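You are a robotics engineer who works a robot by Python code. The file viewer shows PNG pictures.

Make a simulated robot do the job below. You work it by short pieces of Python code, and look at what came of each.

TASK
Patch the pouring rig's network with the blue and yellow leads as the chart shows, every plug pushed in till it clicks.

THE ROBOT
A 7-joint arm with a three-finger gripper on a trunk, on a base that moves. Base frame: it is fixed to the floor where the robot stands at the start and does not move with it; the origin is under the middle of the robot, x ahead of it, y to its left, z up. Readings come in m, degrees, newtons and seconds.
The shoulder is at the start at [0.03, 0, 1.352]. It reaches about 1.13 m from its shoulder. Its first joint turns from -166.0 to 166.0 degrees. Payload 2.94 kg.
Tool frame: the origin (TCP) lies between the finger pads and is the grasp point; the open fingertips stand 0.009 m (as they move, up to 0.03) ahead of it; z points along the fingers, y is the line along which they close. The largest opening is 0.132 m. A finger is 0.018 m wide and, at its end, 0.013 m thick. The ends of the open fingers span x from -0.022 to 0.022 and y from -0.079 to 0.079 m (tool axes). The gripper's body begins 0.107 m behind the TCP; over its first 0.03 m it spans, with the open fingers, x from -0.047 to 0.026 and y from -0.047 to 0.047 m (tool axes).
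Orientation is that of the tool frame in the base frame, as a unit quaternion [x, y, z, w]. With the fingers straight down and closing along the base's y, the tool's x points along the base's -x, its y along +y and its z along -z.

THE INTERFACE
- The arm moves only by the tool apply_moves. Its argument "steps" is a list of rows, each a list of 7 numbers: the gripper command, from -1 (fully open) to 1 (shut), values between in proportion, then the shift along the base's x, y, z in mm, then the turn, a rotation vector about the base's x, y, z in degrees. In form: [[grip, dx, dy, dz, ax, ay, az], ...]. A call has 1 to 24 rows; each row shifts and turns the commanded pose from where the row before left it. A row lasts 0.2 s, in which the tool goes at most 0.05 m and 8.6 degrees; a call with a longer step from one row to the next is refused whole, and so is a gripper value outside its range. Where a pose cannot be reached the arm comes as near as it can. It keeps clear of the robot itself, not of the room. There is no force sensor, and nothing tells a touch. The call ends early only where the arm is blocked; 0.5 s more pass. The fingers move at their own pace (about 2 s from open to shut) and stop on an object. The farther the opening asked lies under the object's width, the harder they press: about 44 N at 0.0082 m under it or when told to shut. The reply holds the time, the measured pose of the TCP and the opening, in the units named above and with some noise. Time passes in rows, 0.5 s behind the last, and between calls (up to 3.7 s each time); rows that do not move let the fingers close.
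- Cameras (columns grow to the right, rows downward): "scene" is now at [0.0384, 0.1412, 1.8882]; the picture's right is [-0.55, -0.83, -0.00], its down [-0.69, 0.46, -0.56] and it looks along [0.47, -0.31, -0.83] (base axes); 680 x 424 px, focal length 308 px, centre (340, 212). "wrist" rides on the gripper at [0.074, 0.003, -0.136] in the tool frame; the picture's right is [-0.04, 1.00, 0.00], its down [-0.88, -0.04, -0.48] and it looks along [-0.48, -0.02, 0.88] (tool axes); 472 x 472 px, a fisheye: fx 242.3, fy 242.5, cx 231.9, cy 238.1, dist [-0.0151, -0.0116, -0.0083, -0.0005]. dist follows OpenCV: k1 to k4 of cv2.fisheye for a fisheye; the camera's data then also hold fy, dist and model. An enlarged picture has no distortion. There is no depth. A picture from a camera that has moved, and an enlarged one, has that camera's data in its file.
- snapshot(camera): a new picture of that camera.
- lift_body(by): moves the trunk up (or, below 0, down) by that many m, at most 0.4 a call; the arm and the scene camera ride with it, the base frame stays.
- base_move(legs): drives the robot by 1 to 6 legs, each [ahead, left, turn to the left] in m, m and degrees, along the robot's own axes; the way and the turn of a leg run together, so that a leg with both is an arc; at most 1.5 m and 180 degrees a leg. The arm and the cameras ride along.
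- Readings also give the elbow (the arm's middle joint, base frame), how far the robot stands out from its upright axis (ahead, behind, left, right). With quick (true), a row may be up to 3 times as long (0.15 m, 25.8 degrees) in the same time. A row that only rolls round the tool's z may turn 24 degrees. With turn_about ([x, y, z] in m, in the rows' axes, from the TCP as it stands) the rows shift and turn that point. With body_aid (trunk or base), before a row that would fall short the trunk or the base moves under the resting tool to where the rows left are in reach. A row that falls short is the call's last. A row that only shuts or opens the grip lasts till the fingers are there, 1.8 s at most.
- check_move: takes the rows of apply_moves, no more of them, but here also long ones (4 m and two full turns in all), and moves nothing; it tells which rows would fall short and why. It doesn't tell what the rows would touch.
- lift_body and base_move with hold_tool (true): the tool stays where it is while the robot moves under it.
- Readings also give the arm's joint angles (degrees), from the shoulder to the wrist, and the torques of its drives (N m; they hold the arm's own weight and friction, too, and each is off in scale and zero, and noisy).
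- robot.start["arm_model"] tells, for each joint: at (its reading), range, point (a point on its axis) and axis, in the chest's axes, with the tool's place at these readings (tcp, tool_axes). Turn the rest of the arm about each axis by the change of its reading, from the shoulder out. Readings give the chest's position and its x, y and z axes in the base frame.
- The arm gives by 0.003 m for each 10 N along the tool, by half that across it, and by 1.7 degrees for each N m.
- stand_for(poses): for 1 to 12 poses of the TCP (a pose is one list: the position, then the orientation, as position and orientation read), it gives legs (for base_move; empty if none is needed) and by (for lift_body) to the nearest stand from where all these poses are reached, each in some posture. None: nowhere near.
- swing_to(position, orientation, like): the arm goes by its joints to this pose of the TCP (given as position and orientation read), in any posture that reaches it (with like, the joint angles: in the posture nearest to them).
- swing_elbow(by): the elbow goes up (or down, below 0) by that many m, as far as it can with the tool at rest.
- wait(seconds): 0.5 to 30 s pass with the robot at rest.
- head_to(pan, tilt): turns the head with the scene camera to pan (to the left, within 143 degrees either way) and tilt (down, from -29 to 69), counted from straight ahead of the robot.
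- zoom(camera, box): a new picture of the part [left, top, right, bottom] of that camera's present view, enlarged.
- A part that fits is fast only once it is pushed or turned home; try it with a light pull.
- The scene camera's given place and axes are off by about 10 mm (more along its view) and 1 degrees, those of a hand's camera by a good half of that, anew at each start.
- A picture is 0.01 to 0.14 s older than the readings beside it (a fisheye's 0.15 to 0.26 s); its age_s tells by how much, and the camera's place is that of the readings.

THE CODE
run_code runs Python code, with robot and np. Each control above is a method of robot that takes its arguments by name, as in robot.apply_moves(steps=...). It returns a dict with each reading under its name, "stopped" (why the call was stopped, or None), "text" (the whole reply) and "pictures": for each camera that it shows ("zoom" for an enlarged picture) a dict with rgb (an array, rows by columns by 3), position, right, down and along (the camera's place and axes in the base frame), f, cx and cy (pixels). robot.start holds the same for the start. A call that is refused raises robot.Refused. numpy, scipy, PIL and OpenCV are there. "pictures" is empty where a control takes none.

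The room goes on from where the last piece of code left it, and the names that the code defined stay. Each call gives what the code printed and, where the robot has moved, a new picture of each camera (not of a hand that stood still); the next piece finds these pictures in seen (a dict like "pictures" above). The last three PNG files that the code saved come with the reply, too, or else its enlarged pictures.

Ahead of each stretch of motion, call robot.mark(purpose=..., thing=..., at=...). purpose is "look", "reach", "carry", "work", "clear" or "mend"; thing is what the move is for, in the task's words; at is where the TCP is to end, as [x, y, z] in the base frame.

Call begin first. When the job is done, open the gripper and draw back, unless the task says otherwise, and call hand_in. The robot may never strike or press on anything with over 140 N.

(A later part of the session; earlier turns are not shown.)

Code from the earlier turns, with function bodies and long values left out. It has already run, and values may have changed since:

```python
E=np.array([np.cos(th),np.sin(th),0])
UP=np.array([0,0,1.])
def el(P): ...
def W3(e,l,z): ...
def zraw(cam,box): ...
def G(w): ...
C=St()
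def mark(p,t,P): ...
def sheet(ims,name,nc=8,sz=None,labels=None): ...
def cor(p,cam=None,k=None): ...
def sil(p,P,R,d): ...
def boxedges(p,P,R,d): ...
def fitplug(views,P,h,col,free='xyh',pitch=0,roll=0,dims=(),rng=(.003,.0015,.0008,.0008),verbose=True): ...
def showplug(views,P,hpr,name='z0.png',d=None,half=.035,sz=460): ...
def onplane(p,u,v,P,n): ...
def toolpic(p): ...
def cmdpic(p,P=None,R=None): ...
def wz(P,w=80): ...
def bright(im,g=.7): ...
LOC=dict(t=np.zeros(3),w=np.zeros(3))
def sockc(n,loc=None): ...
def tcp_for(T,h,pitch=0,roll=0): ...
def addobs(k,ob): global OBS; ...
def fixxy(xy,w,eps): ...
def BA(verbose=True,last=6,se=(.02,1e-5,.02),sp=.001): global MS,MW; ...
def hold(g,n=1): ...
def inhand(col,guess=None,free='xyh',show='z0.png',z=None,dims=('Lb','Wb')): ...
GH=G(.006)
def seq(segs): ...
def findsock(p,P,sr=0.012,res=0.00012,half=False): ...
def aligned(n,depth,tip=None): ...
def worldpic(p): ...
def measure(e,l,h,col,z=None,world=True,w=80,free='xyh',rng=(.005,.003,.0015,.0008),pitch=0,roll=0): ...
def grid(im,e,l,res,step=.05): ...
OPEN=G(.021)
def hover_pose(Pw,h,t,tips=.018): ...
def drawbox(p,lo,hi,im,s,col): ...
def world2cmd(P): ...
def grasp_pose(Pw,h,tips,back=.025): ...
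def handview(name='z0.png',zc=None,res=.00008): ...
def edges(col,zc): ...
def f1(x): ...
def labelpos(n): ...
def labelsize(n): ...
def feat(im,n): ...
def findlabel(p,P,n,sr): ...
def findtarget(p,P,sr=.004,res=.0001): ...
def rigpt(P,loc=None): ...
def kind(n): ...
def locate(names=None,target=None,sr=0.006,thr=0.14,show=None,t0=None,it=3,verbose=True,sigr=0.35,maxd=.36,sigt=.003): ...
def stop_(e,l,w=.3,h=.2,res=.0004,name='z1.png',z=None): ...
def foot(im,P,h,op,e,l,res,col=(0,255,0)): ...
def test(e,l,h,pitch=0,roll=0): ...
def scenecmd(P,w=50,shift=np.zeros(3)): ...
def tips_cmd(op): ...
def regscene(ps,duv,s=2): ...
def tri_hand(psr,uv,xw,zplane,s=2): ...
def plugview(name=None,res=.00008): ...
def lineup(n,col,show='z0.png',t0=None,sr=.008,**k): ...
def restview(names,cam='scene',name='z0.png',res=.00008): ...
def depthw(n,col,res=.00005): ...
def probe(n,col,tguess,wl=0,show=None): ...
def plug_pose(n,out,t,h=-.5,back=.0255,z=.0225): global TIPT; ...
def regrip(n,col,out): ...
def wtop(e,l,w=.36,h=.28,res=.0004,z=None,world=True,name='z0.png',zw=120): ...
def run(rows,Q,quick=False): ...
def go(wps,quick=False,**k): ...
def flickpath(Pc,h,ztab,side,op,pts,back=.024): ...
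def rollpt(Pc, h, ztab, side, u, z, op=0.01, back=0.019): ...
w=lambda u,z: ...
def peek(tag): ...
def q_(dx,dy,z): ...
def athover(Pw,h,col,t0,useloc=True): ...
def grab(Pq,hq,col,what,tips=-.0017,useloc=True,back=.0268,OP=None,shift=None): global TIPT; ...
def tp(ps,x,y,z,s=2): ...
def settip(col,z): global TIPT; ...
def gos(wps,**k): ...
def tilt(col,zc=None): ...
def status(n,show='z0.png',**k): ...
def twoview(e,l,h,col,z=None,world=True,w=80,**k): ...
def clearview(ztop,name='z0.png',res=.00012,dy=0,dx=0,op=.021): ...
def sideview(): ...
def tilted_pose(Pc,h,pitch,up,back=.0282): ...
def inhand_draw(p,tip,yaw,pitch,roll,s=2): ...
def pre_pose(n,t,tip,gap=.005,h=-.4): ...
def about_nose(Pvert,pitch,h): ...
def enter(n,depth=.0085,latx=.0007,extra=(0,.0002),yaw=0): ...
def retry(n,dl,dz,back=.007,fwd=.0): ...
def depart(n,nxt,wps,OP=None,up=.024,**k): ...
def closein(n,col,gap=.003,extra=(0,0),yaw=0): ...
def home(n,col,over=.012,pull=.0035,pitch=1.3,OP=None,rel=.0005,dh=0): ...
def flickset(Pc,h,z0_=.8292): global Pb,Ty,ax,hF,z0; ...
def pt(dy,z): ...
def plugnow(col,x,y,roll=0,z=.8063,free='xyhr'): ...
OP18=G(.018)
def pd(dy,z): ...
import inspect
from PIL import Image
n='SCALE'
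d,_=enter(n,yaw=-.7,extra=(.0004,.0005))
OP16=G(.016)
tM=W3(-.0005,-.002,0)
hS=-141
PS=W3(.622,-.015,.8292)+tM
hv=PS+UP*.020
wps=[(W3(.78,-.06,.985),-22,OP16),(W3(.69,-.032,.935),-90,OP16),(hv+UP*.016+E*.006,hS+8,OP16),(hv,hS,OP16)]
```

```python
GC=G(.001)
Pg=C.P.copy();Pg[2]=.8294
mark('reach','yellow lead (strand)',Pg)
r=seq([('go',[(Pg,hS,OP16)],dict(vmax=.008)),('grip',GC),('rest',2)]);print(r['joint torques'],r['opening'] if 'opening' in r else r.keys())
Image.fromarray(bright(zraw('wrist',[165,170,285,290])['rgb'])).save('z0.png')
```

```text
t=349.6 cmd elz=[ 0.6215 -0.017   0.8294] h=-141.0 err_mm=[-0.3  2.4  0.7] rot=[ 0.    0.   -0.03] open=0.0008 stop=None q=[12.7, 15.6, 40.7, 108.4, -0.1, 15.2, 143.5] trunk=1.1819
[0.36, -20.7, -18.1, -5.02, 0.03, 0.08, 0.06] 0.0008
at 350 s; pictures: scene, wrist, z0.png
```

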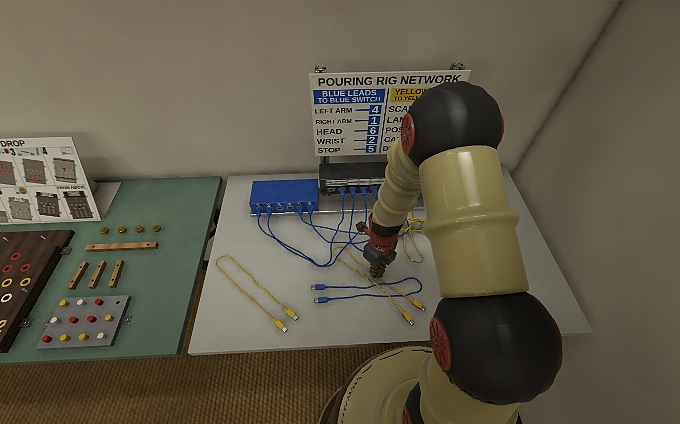

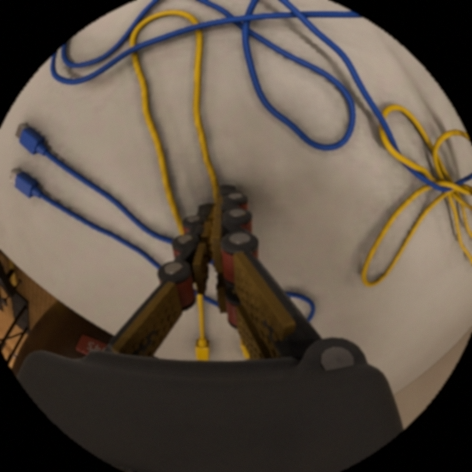

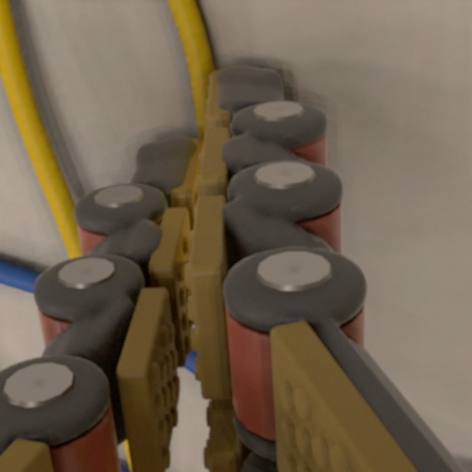

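```python
Tx=C.R[:,0].copy()
P1=C.P+UP*.03+Tx*.003
mark('work','yellow lead (draw its end out from under the blue lead)',P1)
gos([(P1,hS,GC)],vmax=.012)
a=bright(zraw('wrist',[150,130,310,290])['rgb'])
b=bright(scenecmd(C.P-UP*.03,70)['rgb'])
sheet([a,b],'z0.png')
```

```text
t=351.0 cmd elz=[ 0.6238 -0.0151  0.8594] h=-141.0 err_mm=[0.5 2.2 1. ] rot=[ 0.    0.   -0.03] open=0.0 stop=None q=[12.4, 12.5, 38.9, 109.9, -0.1, 18.6, 143.8] trunk=1.1819
at 351 s; pictures: scene, wrist, z0.png
```

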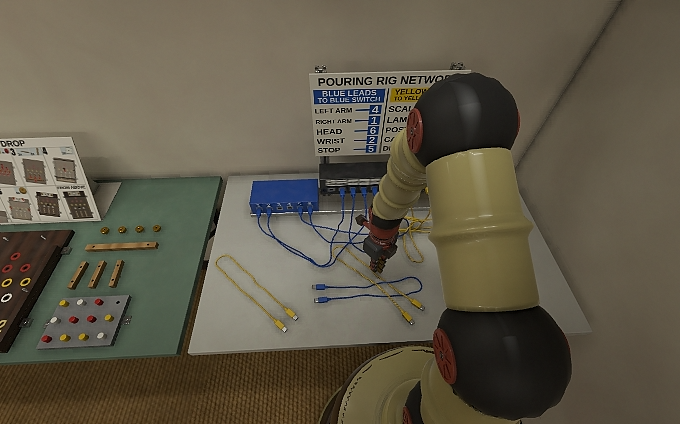

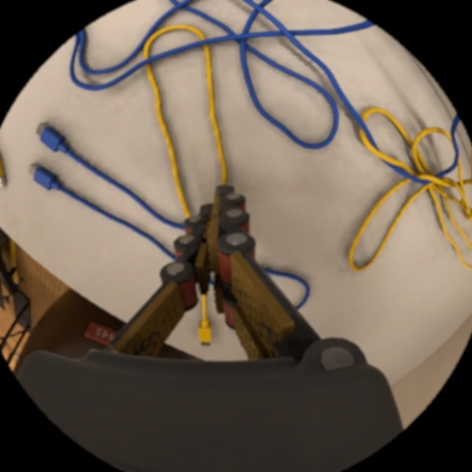

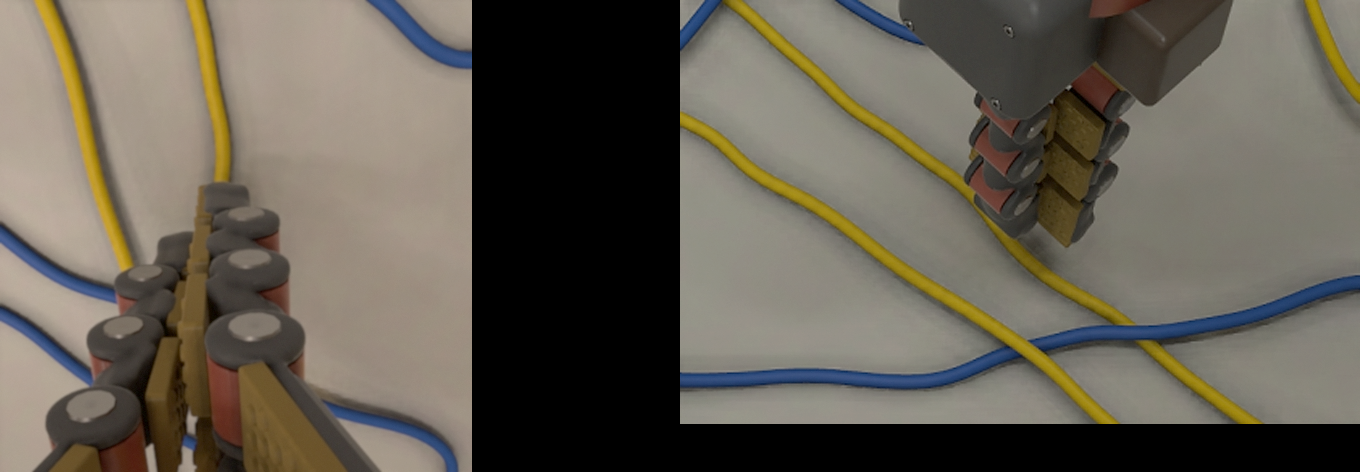

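```python
print(C.r['joint torques'])
OP14=G(.015)
Pg2=Pg.copy();Pg2[2]=.8268
mark('mend','yellow lead (strand)',Pg2)
r=seq([('go',[(Pg2+UP*.016,hS,OP14),(Pg2,hS,OP14)],dict(vmax=.008)),('rest',1)]);print(r['joint torques'])
a=bright(zraw('wrist',[165,170,285,290])['rgb'])
b=bright(scenecmd(C.P-UP*.025,50)['rgb'])
sheet([a,b],'z0.png')
```

```text
[0.3, -20.08, -18.31, -5.69, 0.03, 0.05, 0.05]
t=352.9 cmd elz=[ 0.6215 -0.017   0.8268] h=-141.0 err_mm=[-0.7  1.3  2.1] rot=[-0.16  0.31 -0.03] open=0.015 stop=None q=[12.8, 15.8, 40.8, 108.1, -0.2, 15.3, 143.6] trunk=1.1819
[0.57, -19.71, -16.93, -5.13, 0.06, -0.06, 0.02]
at 353 s; pictures: scene, wrist, z0.png
```

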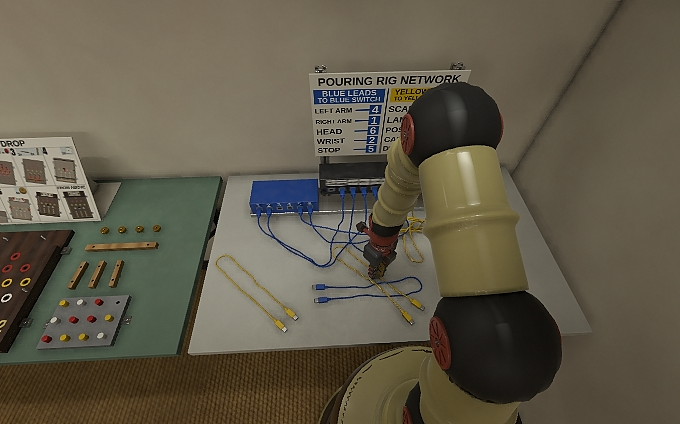

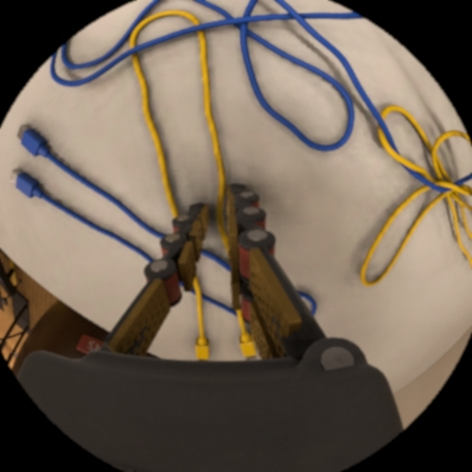

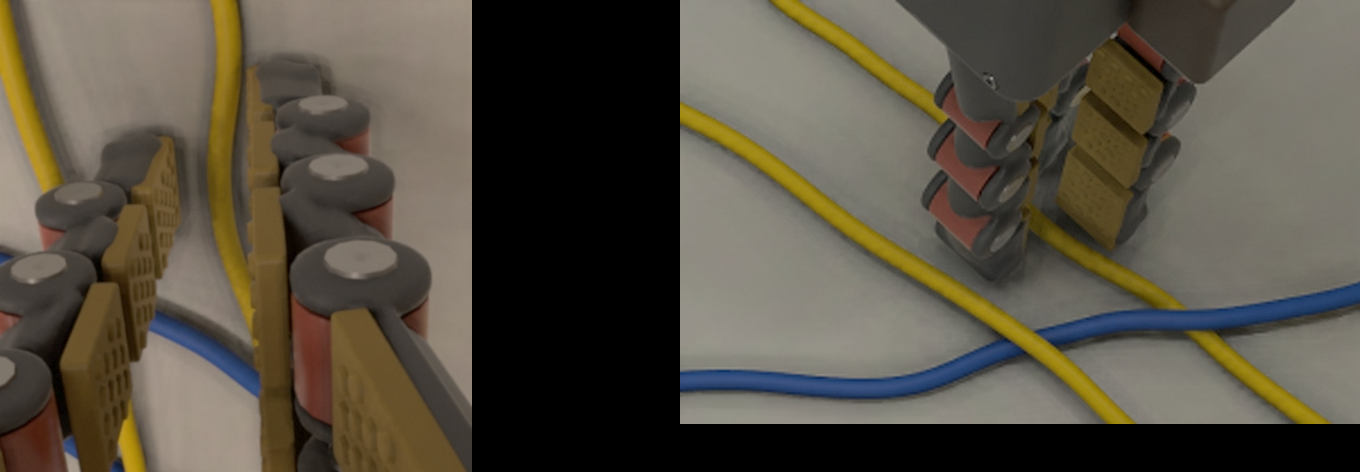

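```python
r=seq([('grip',1.0),('rest',2)]);print(r['joint torques'])
a=bright(zraw('wrist',[165,170,285,290])['rgb'])
b=bright(scenecmd(C.P-UP*.025,50)['rgb'])
sheet([a,b],'z0.png')
```

```text
t=354.9 cmd elz=[ 0.6215 -0.017   0.8268] h=-141.0 err_mm=[-0.5  3.   1.3] rot=[-0.15  0.05 -0.03] open=0.0041 stop=None q=[12.7, 15.9, 40.9, 108.1, -0.5, 15.0, 144.0] trunk=1.1819
[0.19, -20.84, -17.98, -4.97, 0.05, 0.06, 0.03]
at 355 s; pictures: scene, wrist, z0.png
```

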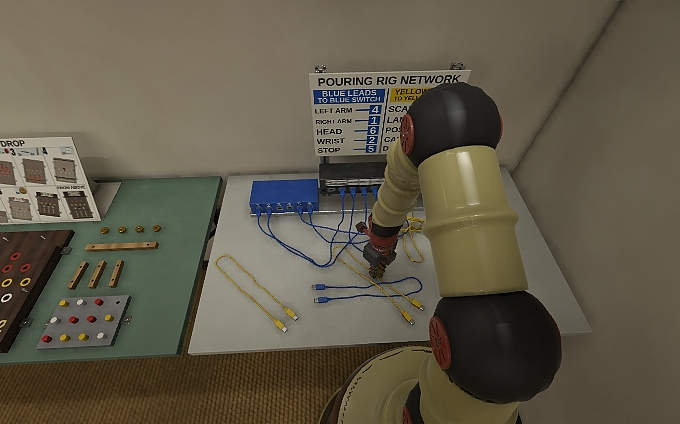

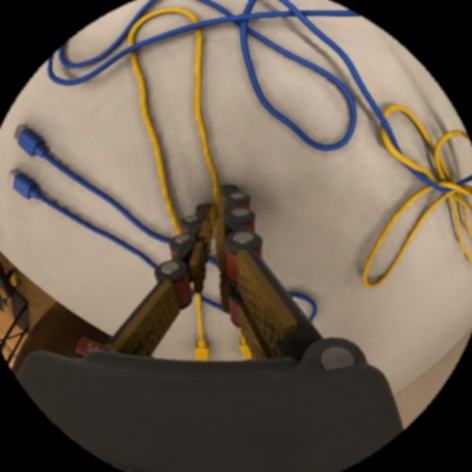

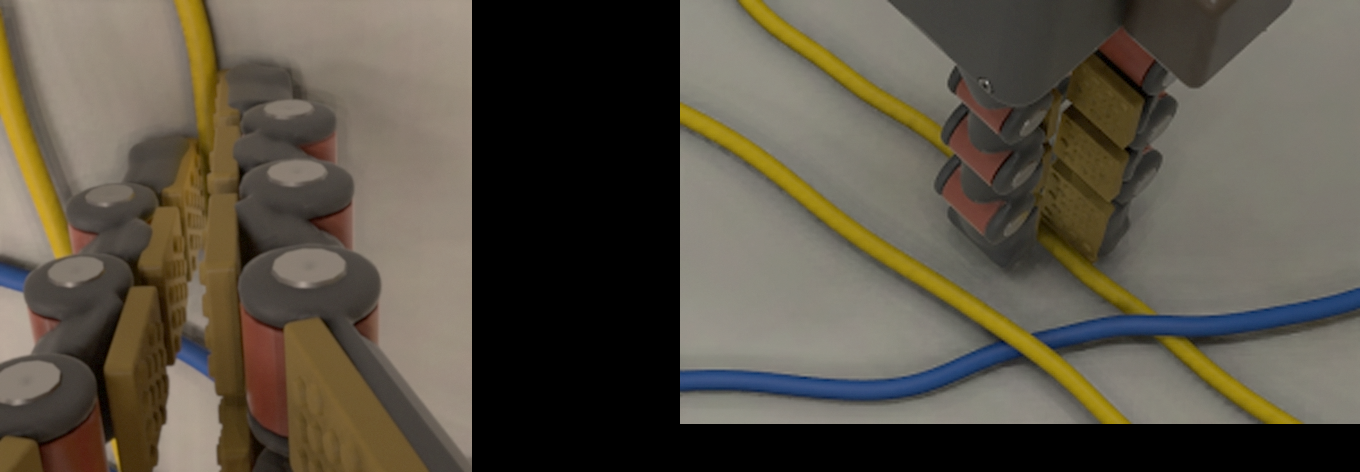

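```python
P1=Pg2+UP*.12+Tx*.02
mark('work','yellow lead (draw its end out from under the blue lead)',P1)
gos([(Pg2+UP*.04+Tx*.008,hS,1.0),(P1,hS,1.0)],vmax=.014)
b=bright(scenecmd(W3(.60,-.03,.86),150)['rgb'])
Image.fromarray(b).resize((1360,848)).save('z0.png')
```

```text
t=357.4 cmd elz=[ 0.637  -0.0044  0.9468] h=-141.0 err_mm=[-0.1  3.2  2.3] rot=[-0.15  0.05 -0.03] open=0.0041 stop=None q=[11.1, 5.3, 33.2, 111.4, -0.3, 30.0, 145.4] trunk=1.1819
at 358 s; pictures: scene, wrist, z0.png
```

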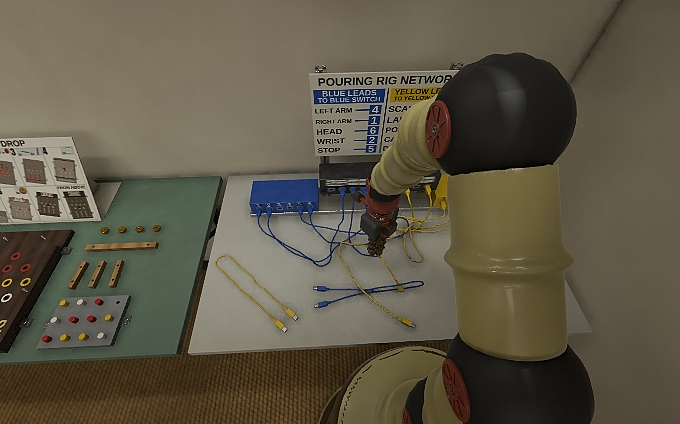

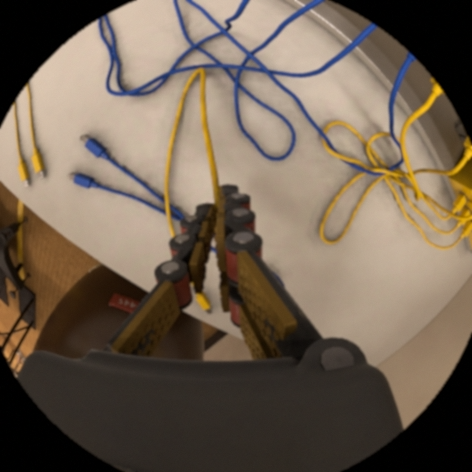

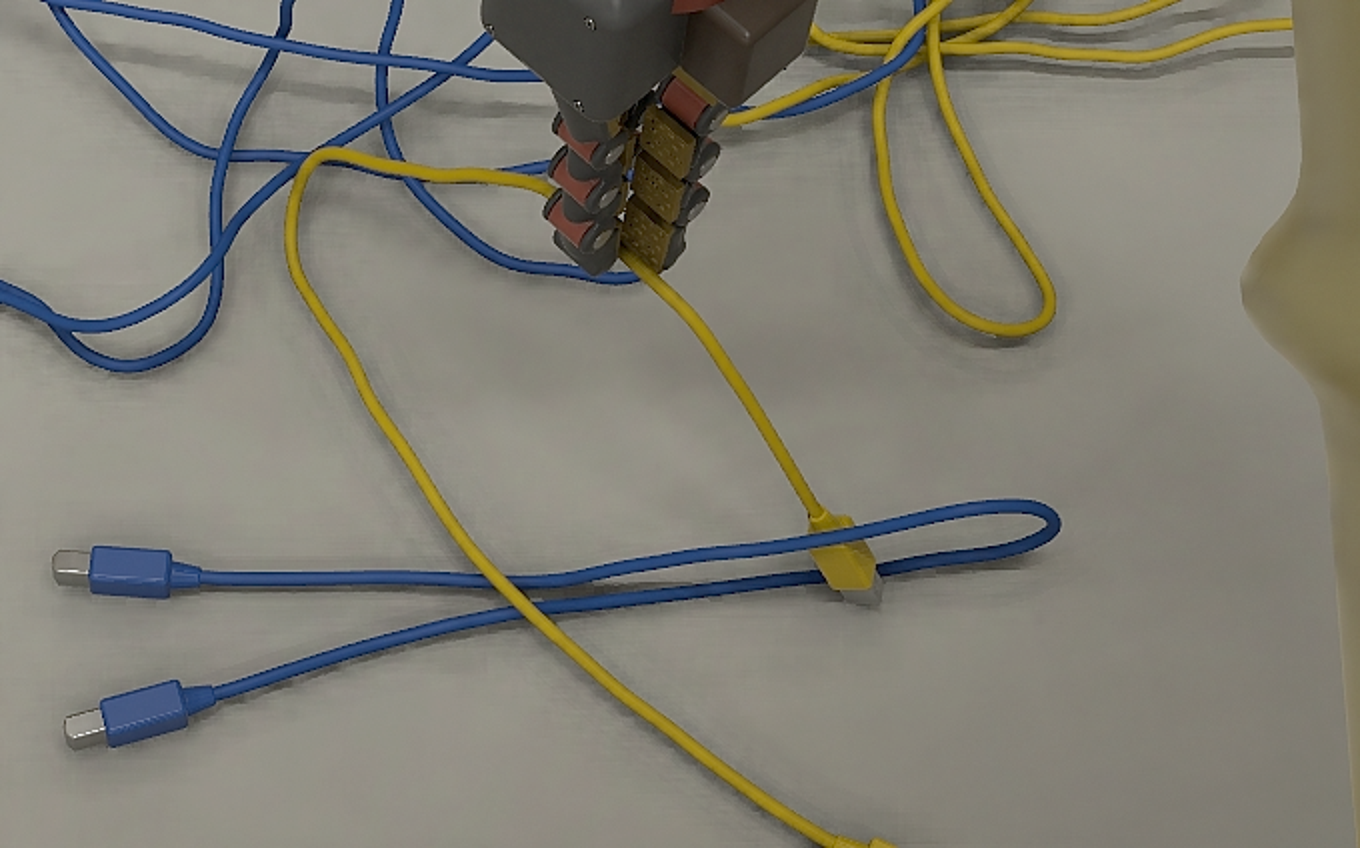

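```python
P2=C.P+UP*.04+Tx*.012
mark('work','yellow lead (draw its end out from under the blue lead)',P2)
gos([(P2,hS,1.0)],vmax=.012)
b=bright(scenecmd(W3(.58,-.03,.85),170)['rgb'])
Image.fromarray(b).resize((1360,848)).save('z0.png')
```

```text
t=359.7 cmd elz=[0.6464 0.0031 0.9868] h=-141.0 err_mm=[ 0.5  4.5 -0.1] rot=[-0.15  0.05 -0.03] open=0.0041 stop=None q=[10.1, 3.2, 30.5, 110.7, -0.2, 35.5, 146.3] trunk=1.1819
at 361 s; pictures: scene, wrist, z0.png
```

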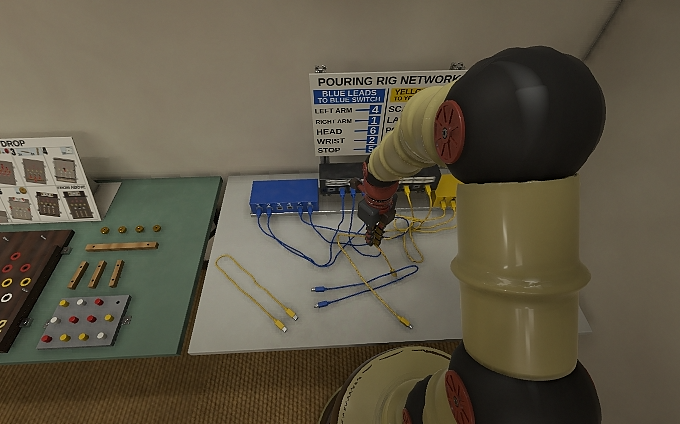

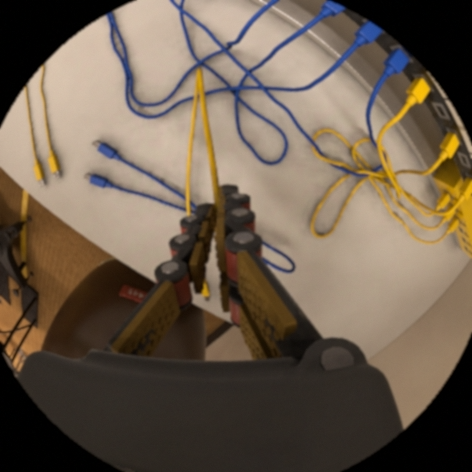

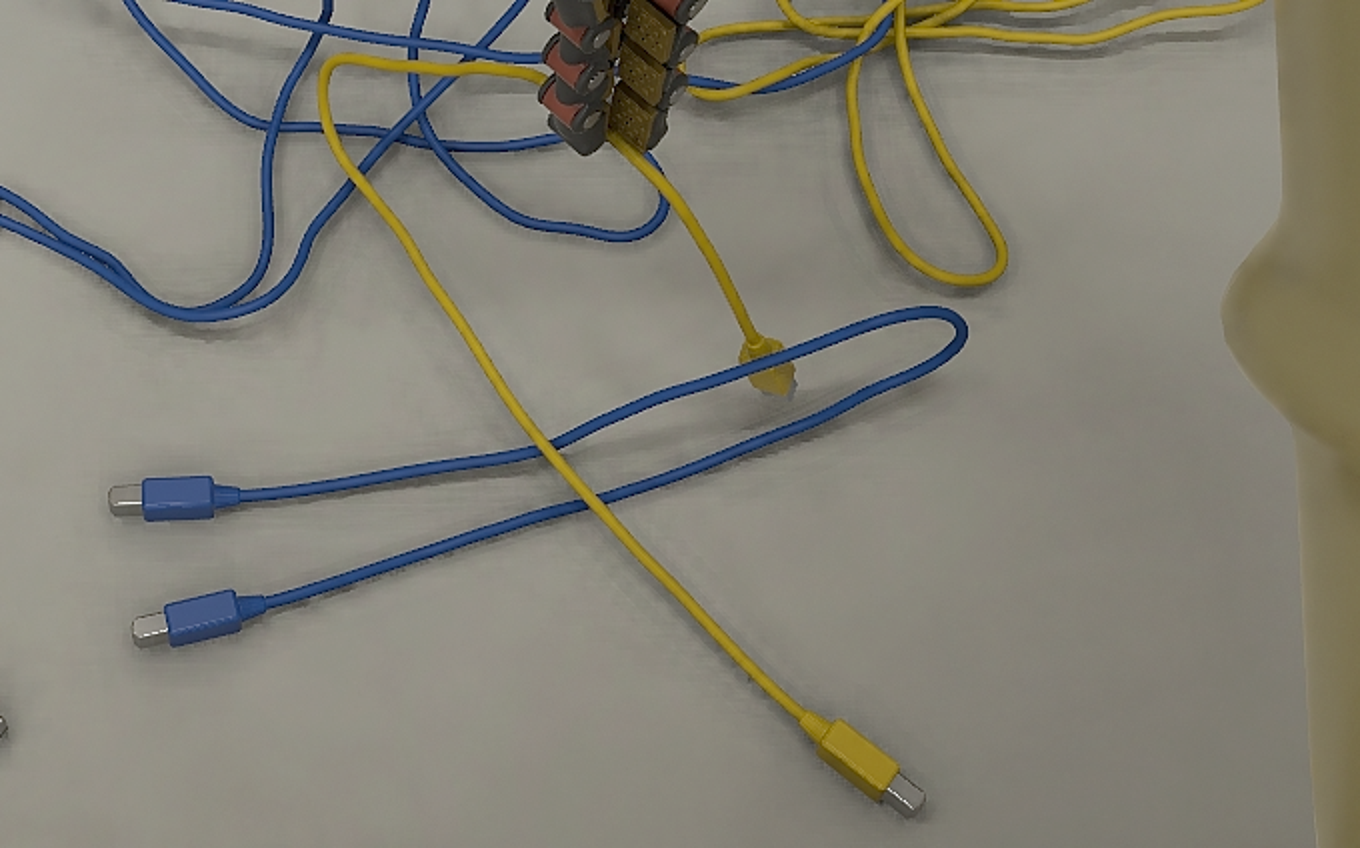

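```python
a=zraw('scene',[365,255,425,292]);Image.fromarray(bright(a['rgb'])).resize((1020,636)).save('z0.png')
b=zraw('wrist',[185,215,305,335]);Image.fromarray(bright(b['rgb'])).resize((700,700)).save('z1.png')
c=zraw('wrist',[75,130,135,200]);Image.fromarray(bright(c['rgb'])).resize((700,700)).save('z2.png')
```

```text
at 361 s; pictures: z0.png, z1.png, z2.png
```

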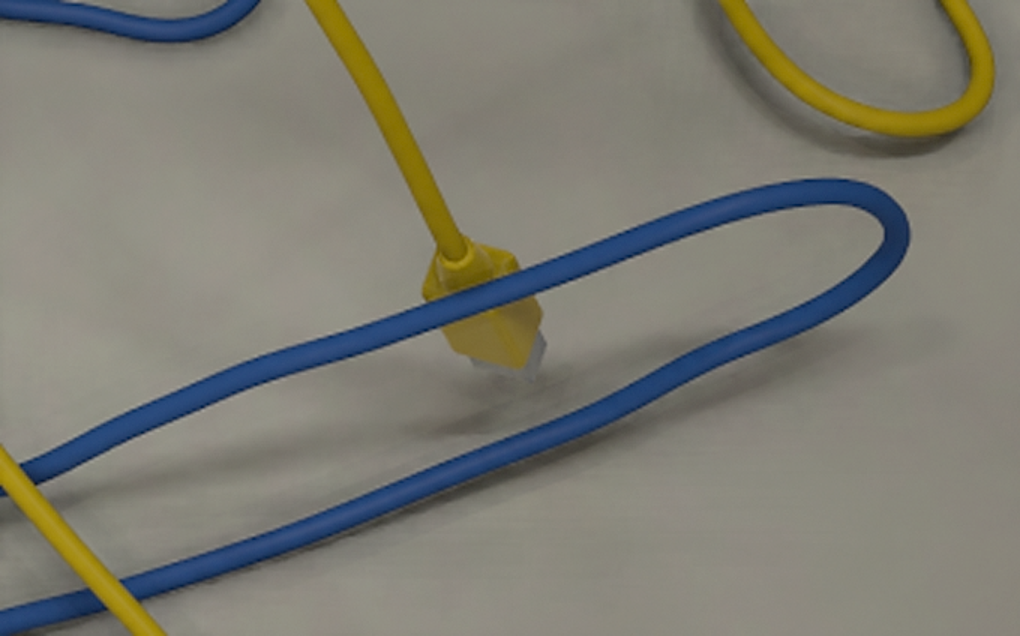

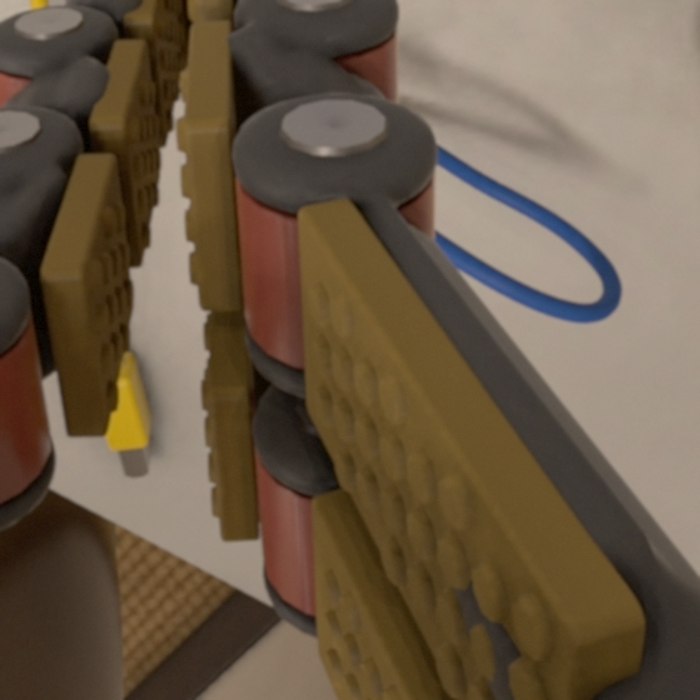

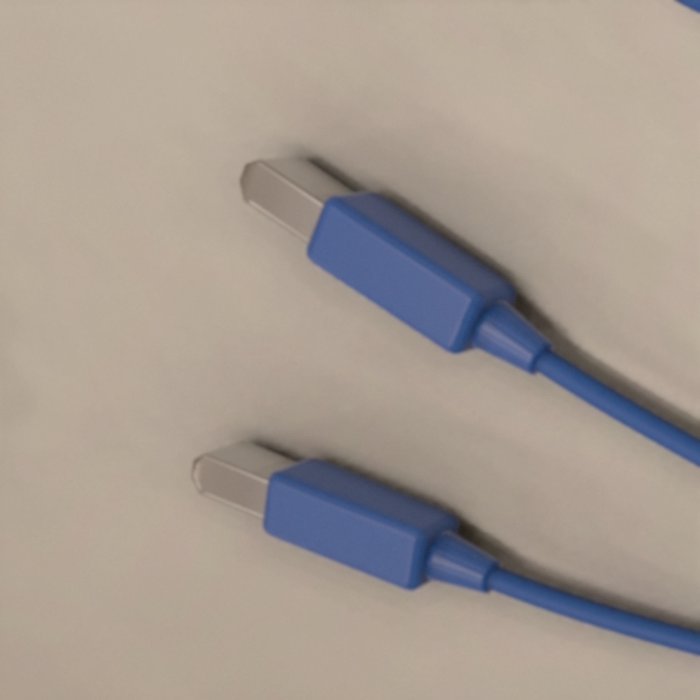

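```python
q=cor(a,'scene',k='s1')
def bp(q,u,v,z):
    d=np.array(q['along'])+np.array(q['right'])*(u-q['cx'])/q['f']+np.array(q['down'])*(v-q['cy'])/q['f'];p=np.array(q['position']);return p+d*(z-p[2])/d[2]
sx=a['rgb'].shape[1]/1020;sy=a['rgb'].shape[0]/636
for nm,u,v,zs in(('nose',508,365,(.80,.81,.82)),('rear',470,278,(.84,.85,.86)),('boot',452,250,(.85,.86,.87))):
    print(nm,[np.round(el(bp(q,u*sx,v*sy,z)),4) for z in zs])
print(el(C.P),el(q['position']))
```

```text
nose [array([ 0.6135, -0.0804,  0.8   ]), array([ 0.6089, -0.0782,  0.81  ]), array([ 0.6042, -0.076 ,  0.82  ])]
rear [array([ 0.6125, -0.0673,  0.84  ]), array([ 0.6076, -0.0652,  0.85  ]), array([ 0.6028, -0.063 ,  0.86  ])]
boot [array([ 0.6133, -0.0627,  0.85  ]), array([ 0.6084, -0.0606,  0.86  ]), array([ 0.6035, -0.0585,  0.87  ])]
[0.6464 0.0031 0.9868] [0.1896 0.1211 1.715 ]
at 361 s; pictures: none, as the robot has not moved
```

```python
c0=np.array([.611,-.066]);o=el(C.P)[:2]-c0
def rot2(v,a): a=np.radians(a);return np.array([v[0]*np.cos(a)-v[1]*np.sin(a),v[0]*np.sin(a)+v[1]*np.cos(a)])
wps=[]
for k,a_ in enumerate((15,30,45)):
    p_=c0+rot2(o,a_)+np.array([.005,.002])*(k+1);wps.append((W3(p_[0],p_[1],.9868+.004*(k+1)),hS+a_,1.0))
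mark('work','yellow lead (draw its end out from under the blue lead)',wps[-1][0])
gos(wps,vmax=.012,wmax=6)
b=bright(scenecmd(W3(.58,-.03,.85),170)['rgb'])
Image.fromarray(b).resize((1360,848)).save('z0.png')
```

```text
t=363.2 cmd elz=[0.6021 0.0139 0.9988] h=-96.0 err_mm=[-1.3  3.9  1.2] rot=[-0.16 -0.01  0.01] open=0.0041 stop=None q=[8.2, -2.8, 31.0, 116.9, -0.2, 34.8, 103.1] trunk=1.1824
at 364 s; pictures: scene, wrist, z0.png
```

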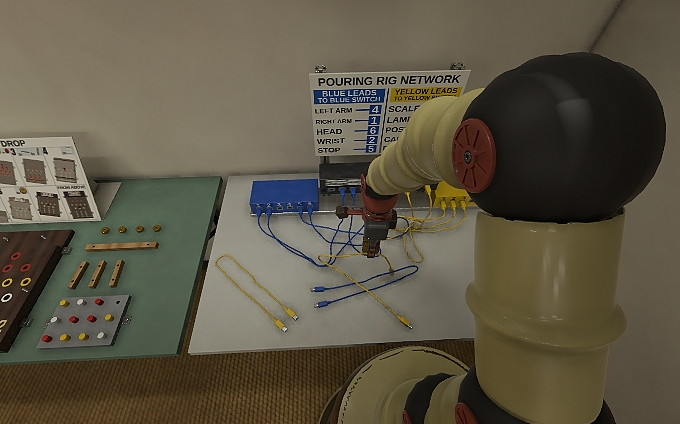

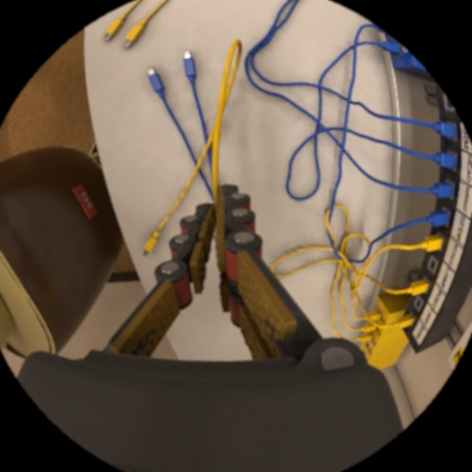

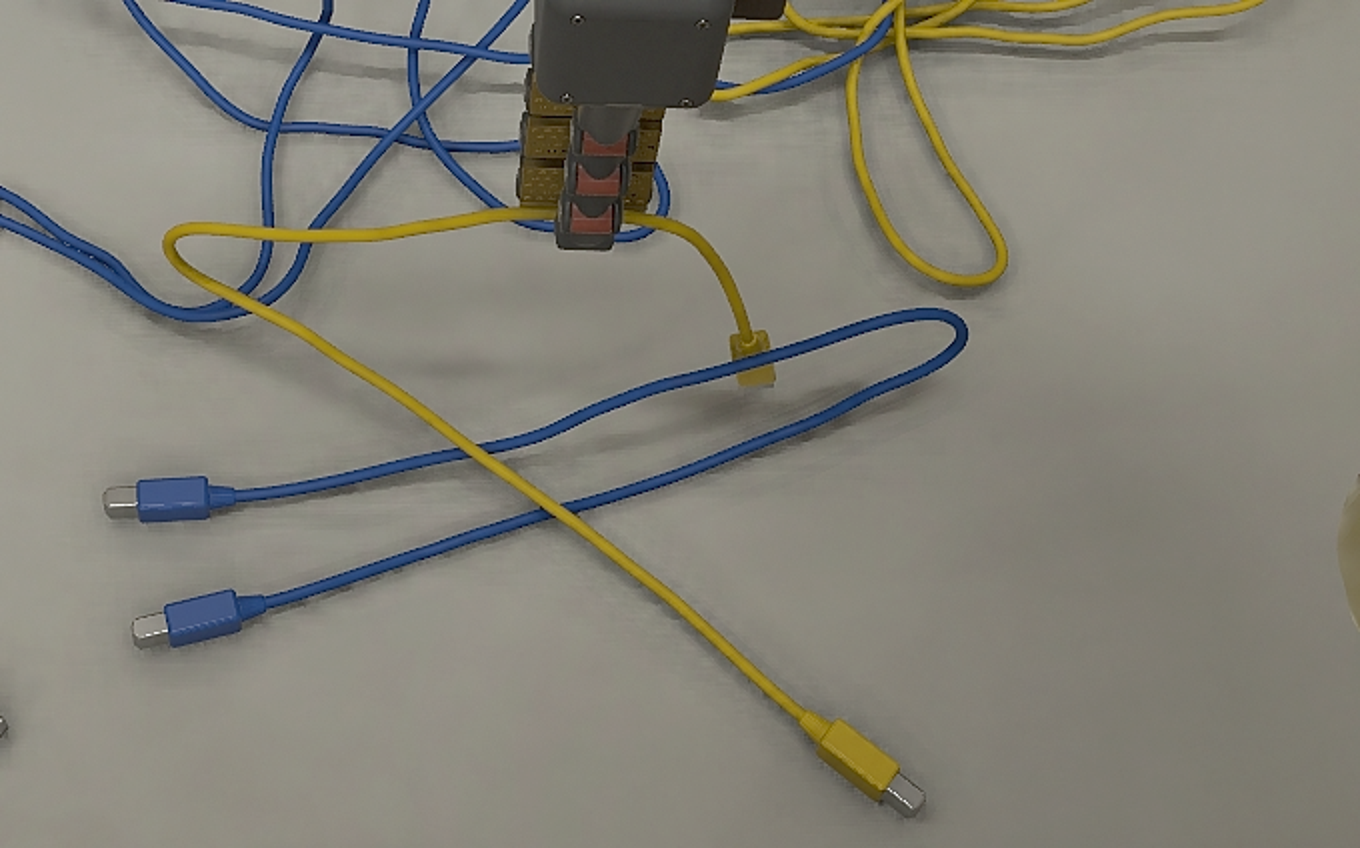

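```python
a=zraw('scene',[362,250,426,290]);Image.fromarray(bright(a['rgb'])).resize((1020,636)).save('z0.png')
b=zraw('wrist',[175,195,295,315]);Image.fromarray(bright(b['rgb'])).resize((700,700)).save('z1.png')
```

```text
at 364 s; pictures: z0.png, z1.png
```

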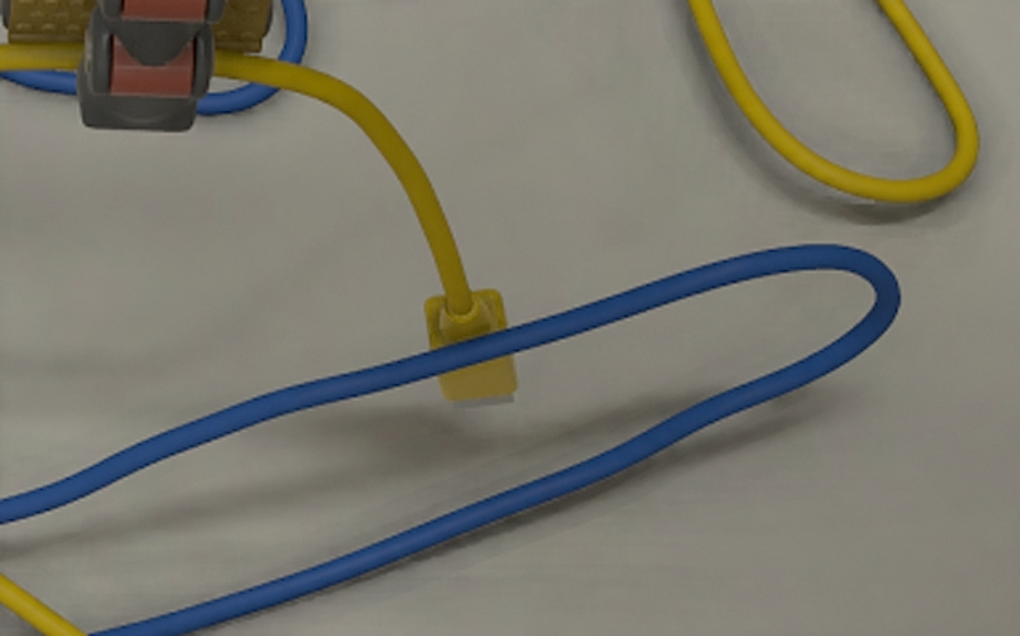

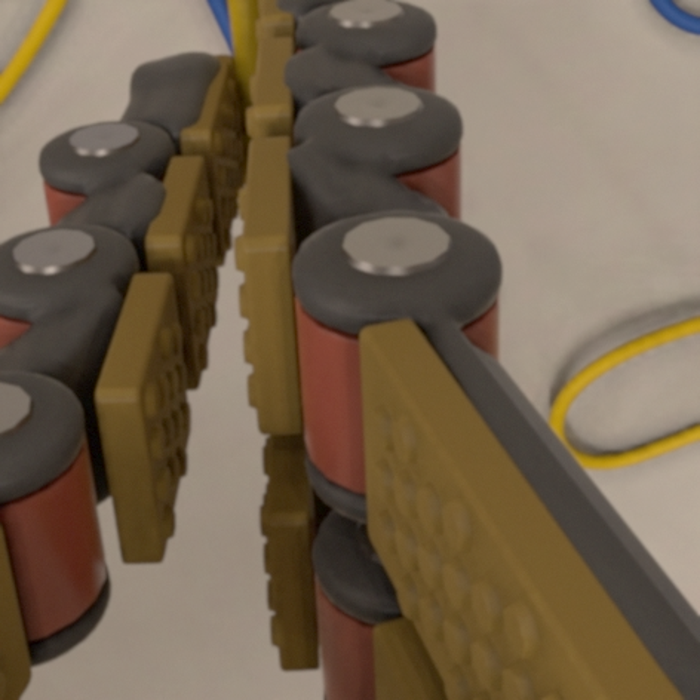

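```python
p0=el(C.P).copy()
wps=[(W3(p0[0]-.004,p0[1],p0[2]-.025),-94,1.0),(W3(p0[0]-.03,p0[1]+.008,p0[2]-.052),-88,1.0),(W3(p0[0]-.06,p0[1]+.016,p0[2]-.072),-82,1.0)]
mark('work','yellow lead (draw its end out from under the blue lead)',wps[-1][0])
gos(wps,vmax=.012,wmax=6)
b=bright(scenecmd(W3(.58,-.03,.85),170)['rgb'])
Image.fromarray(b).resize((1360,848)).save('z0.png')
```

```text
t=367.0 cmd elz=[0.5421 0.0299 0.9268] h=-82.0 err_mm=[-1.1  2.7 -0. ] rot=[-0.1   0.06  0.23] open=0.0041 stop=None q=[4.4, -2.7, 38.0, 122.8, -0.1, 21.8, 92.6] trunk=1.1824
at 368 s; pictures: scene, wrist, z0.png
```

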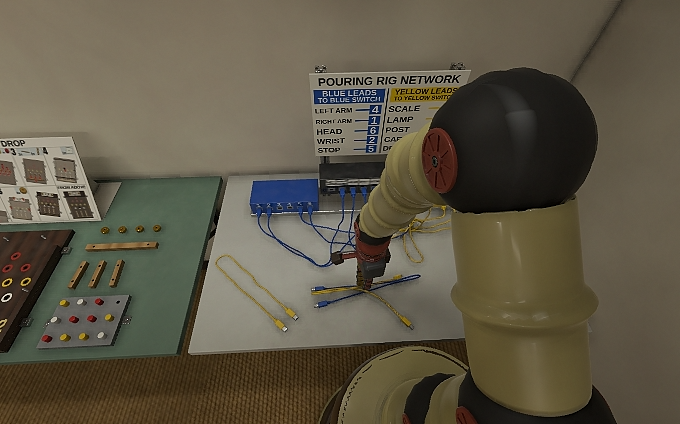

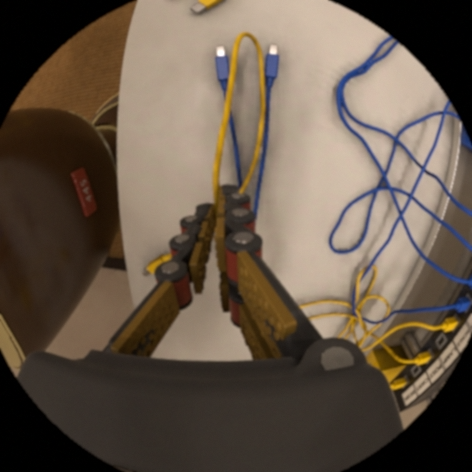

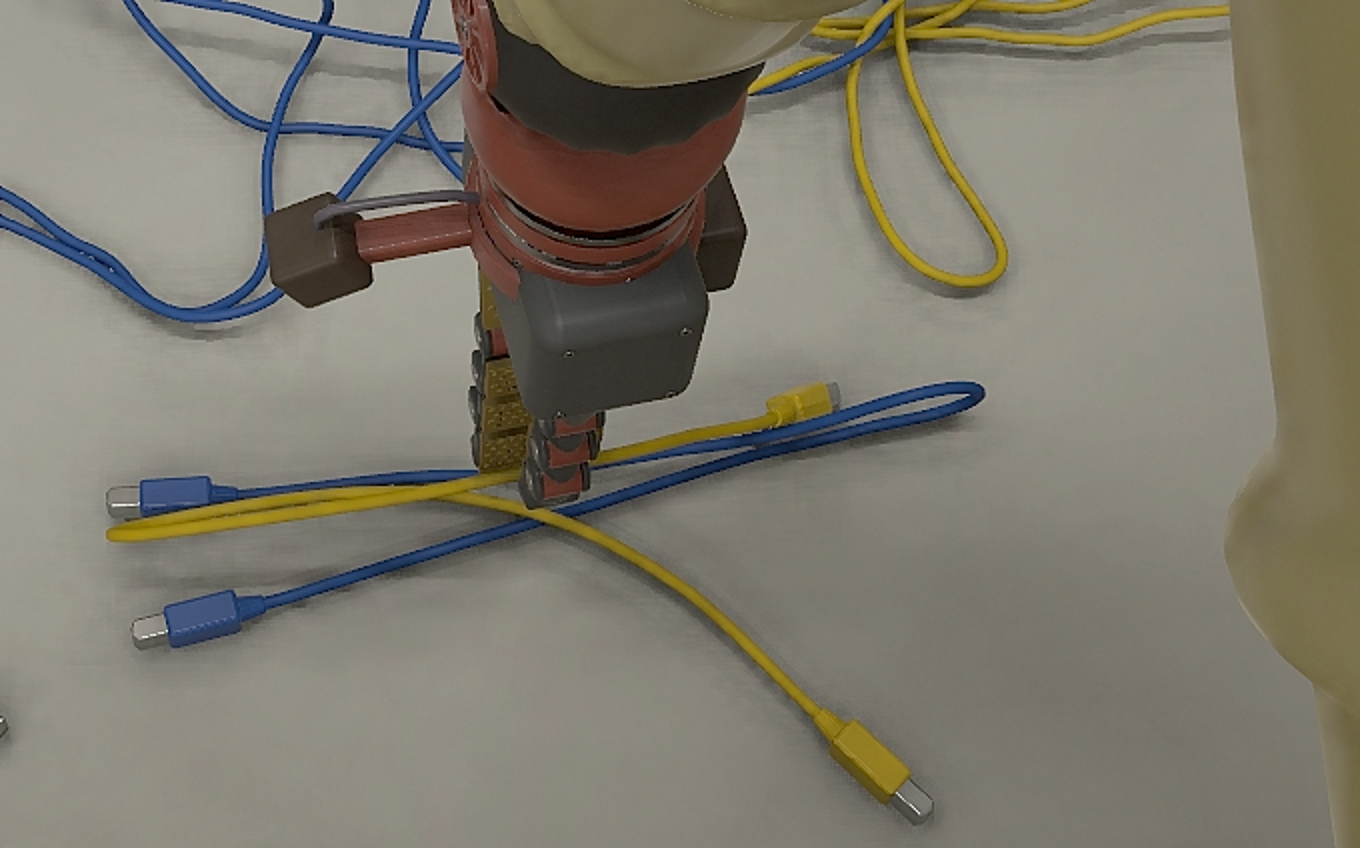

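```python
a=zraw('scene',[370,256,434,296]);Image.fromarray(bright(a['rgb'])).resize((1020,636)).save('z0.png')
_=stop_(.58,-.03,w=.52,h=.34,res=.0005,name='z1.png')
```

```text
at 368 s; pictures: z0.png, z1.png
```

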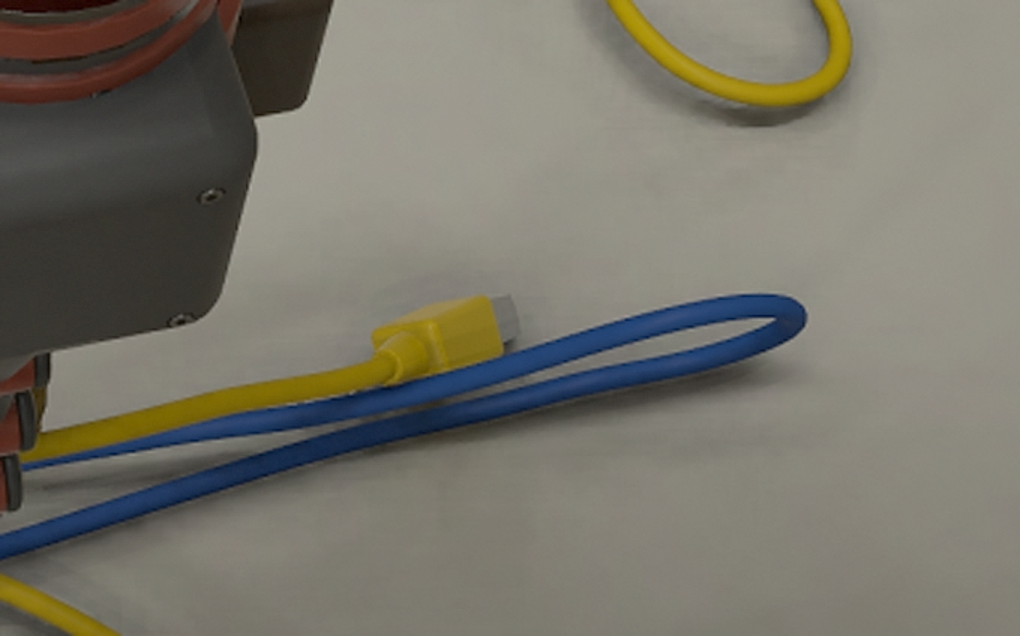

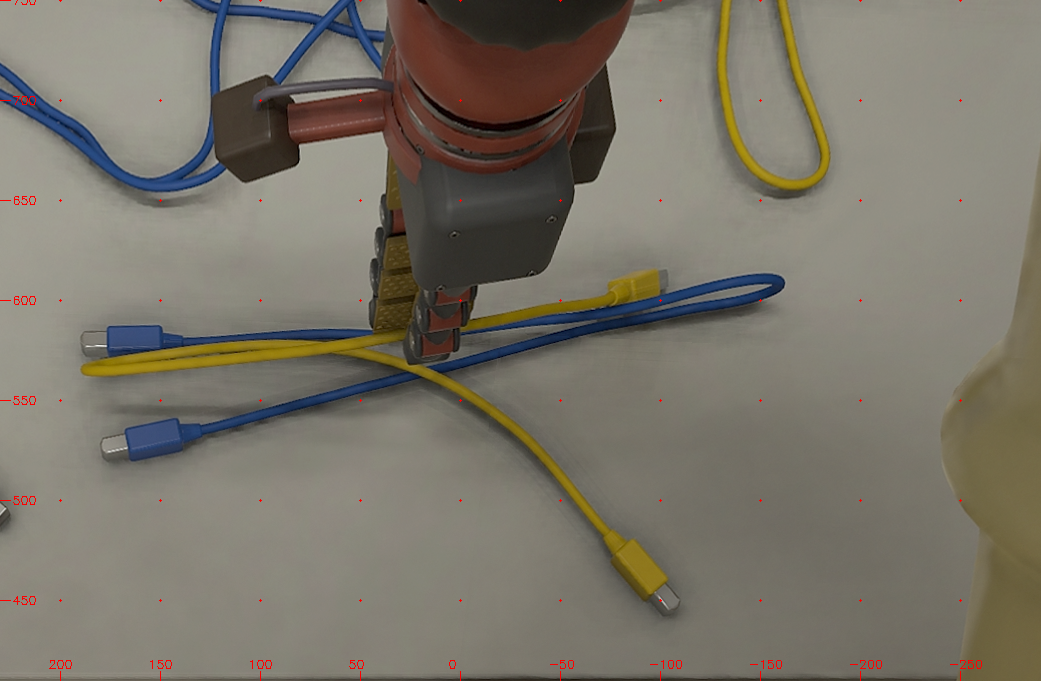

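```python
wps=[(W3(.595,-.008,.972),-90,1.0),(W3(.643,-.034,.988),-99,1.0),(W3(.649,-.016,.968),-100,1.0),(W3(.656,.023,.93),-100,1.0),(W3(.660,.047,.88),-100,1.0),(W3(.662,.056,.846),-100,1.0)]
mark('carry','yellow lead (lay its freed end down)',wps[-1][0])
gos(wps,vmax=.016,wmax=6)
_=stop_(.60,.02,w=.52,h=.34,res=.0005,name='z1.png')
a=scenecmd(W3(.634,-.095,.806),50);Image.fromarray(bright(a['rgb'])).resize((1020,636)).save('z0.png')
```

```text
t=372.3 cmd elz=[0.662 0.056 0.846] h=-100.0 err_mm=[-2.2  2.5 -0.1] rot=[-0.16 -0.01  0.29] open=0.0041 stop=None q=[4.0, 19.3, 35.7, 104.2, -0.3, 20.5, 111.3] trunk=1.1826
at 373 s; pictures: scene, wrist, z1.png, z0.png
```

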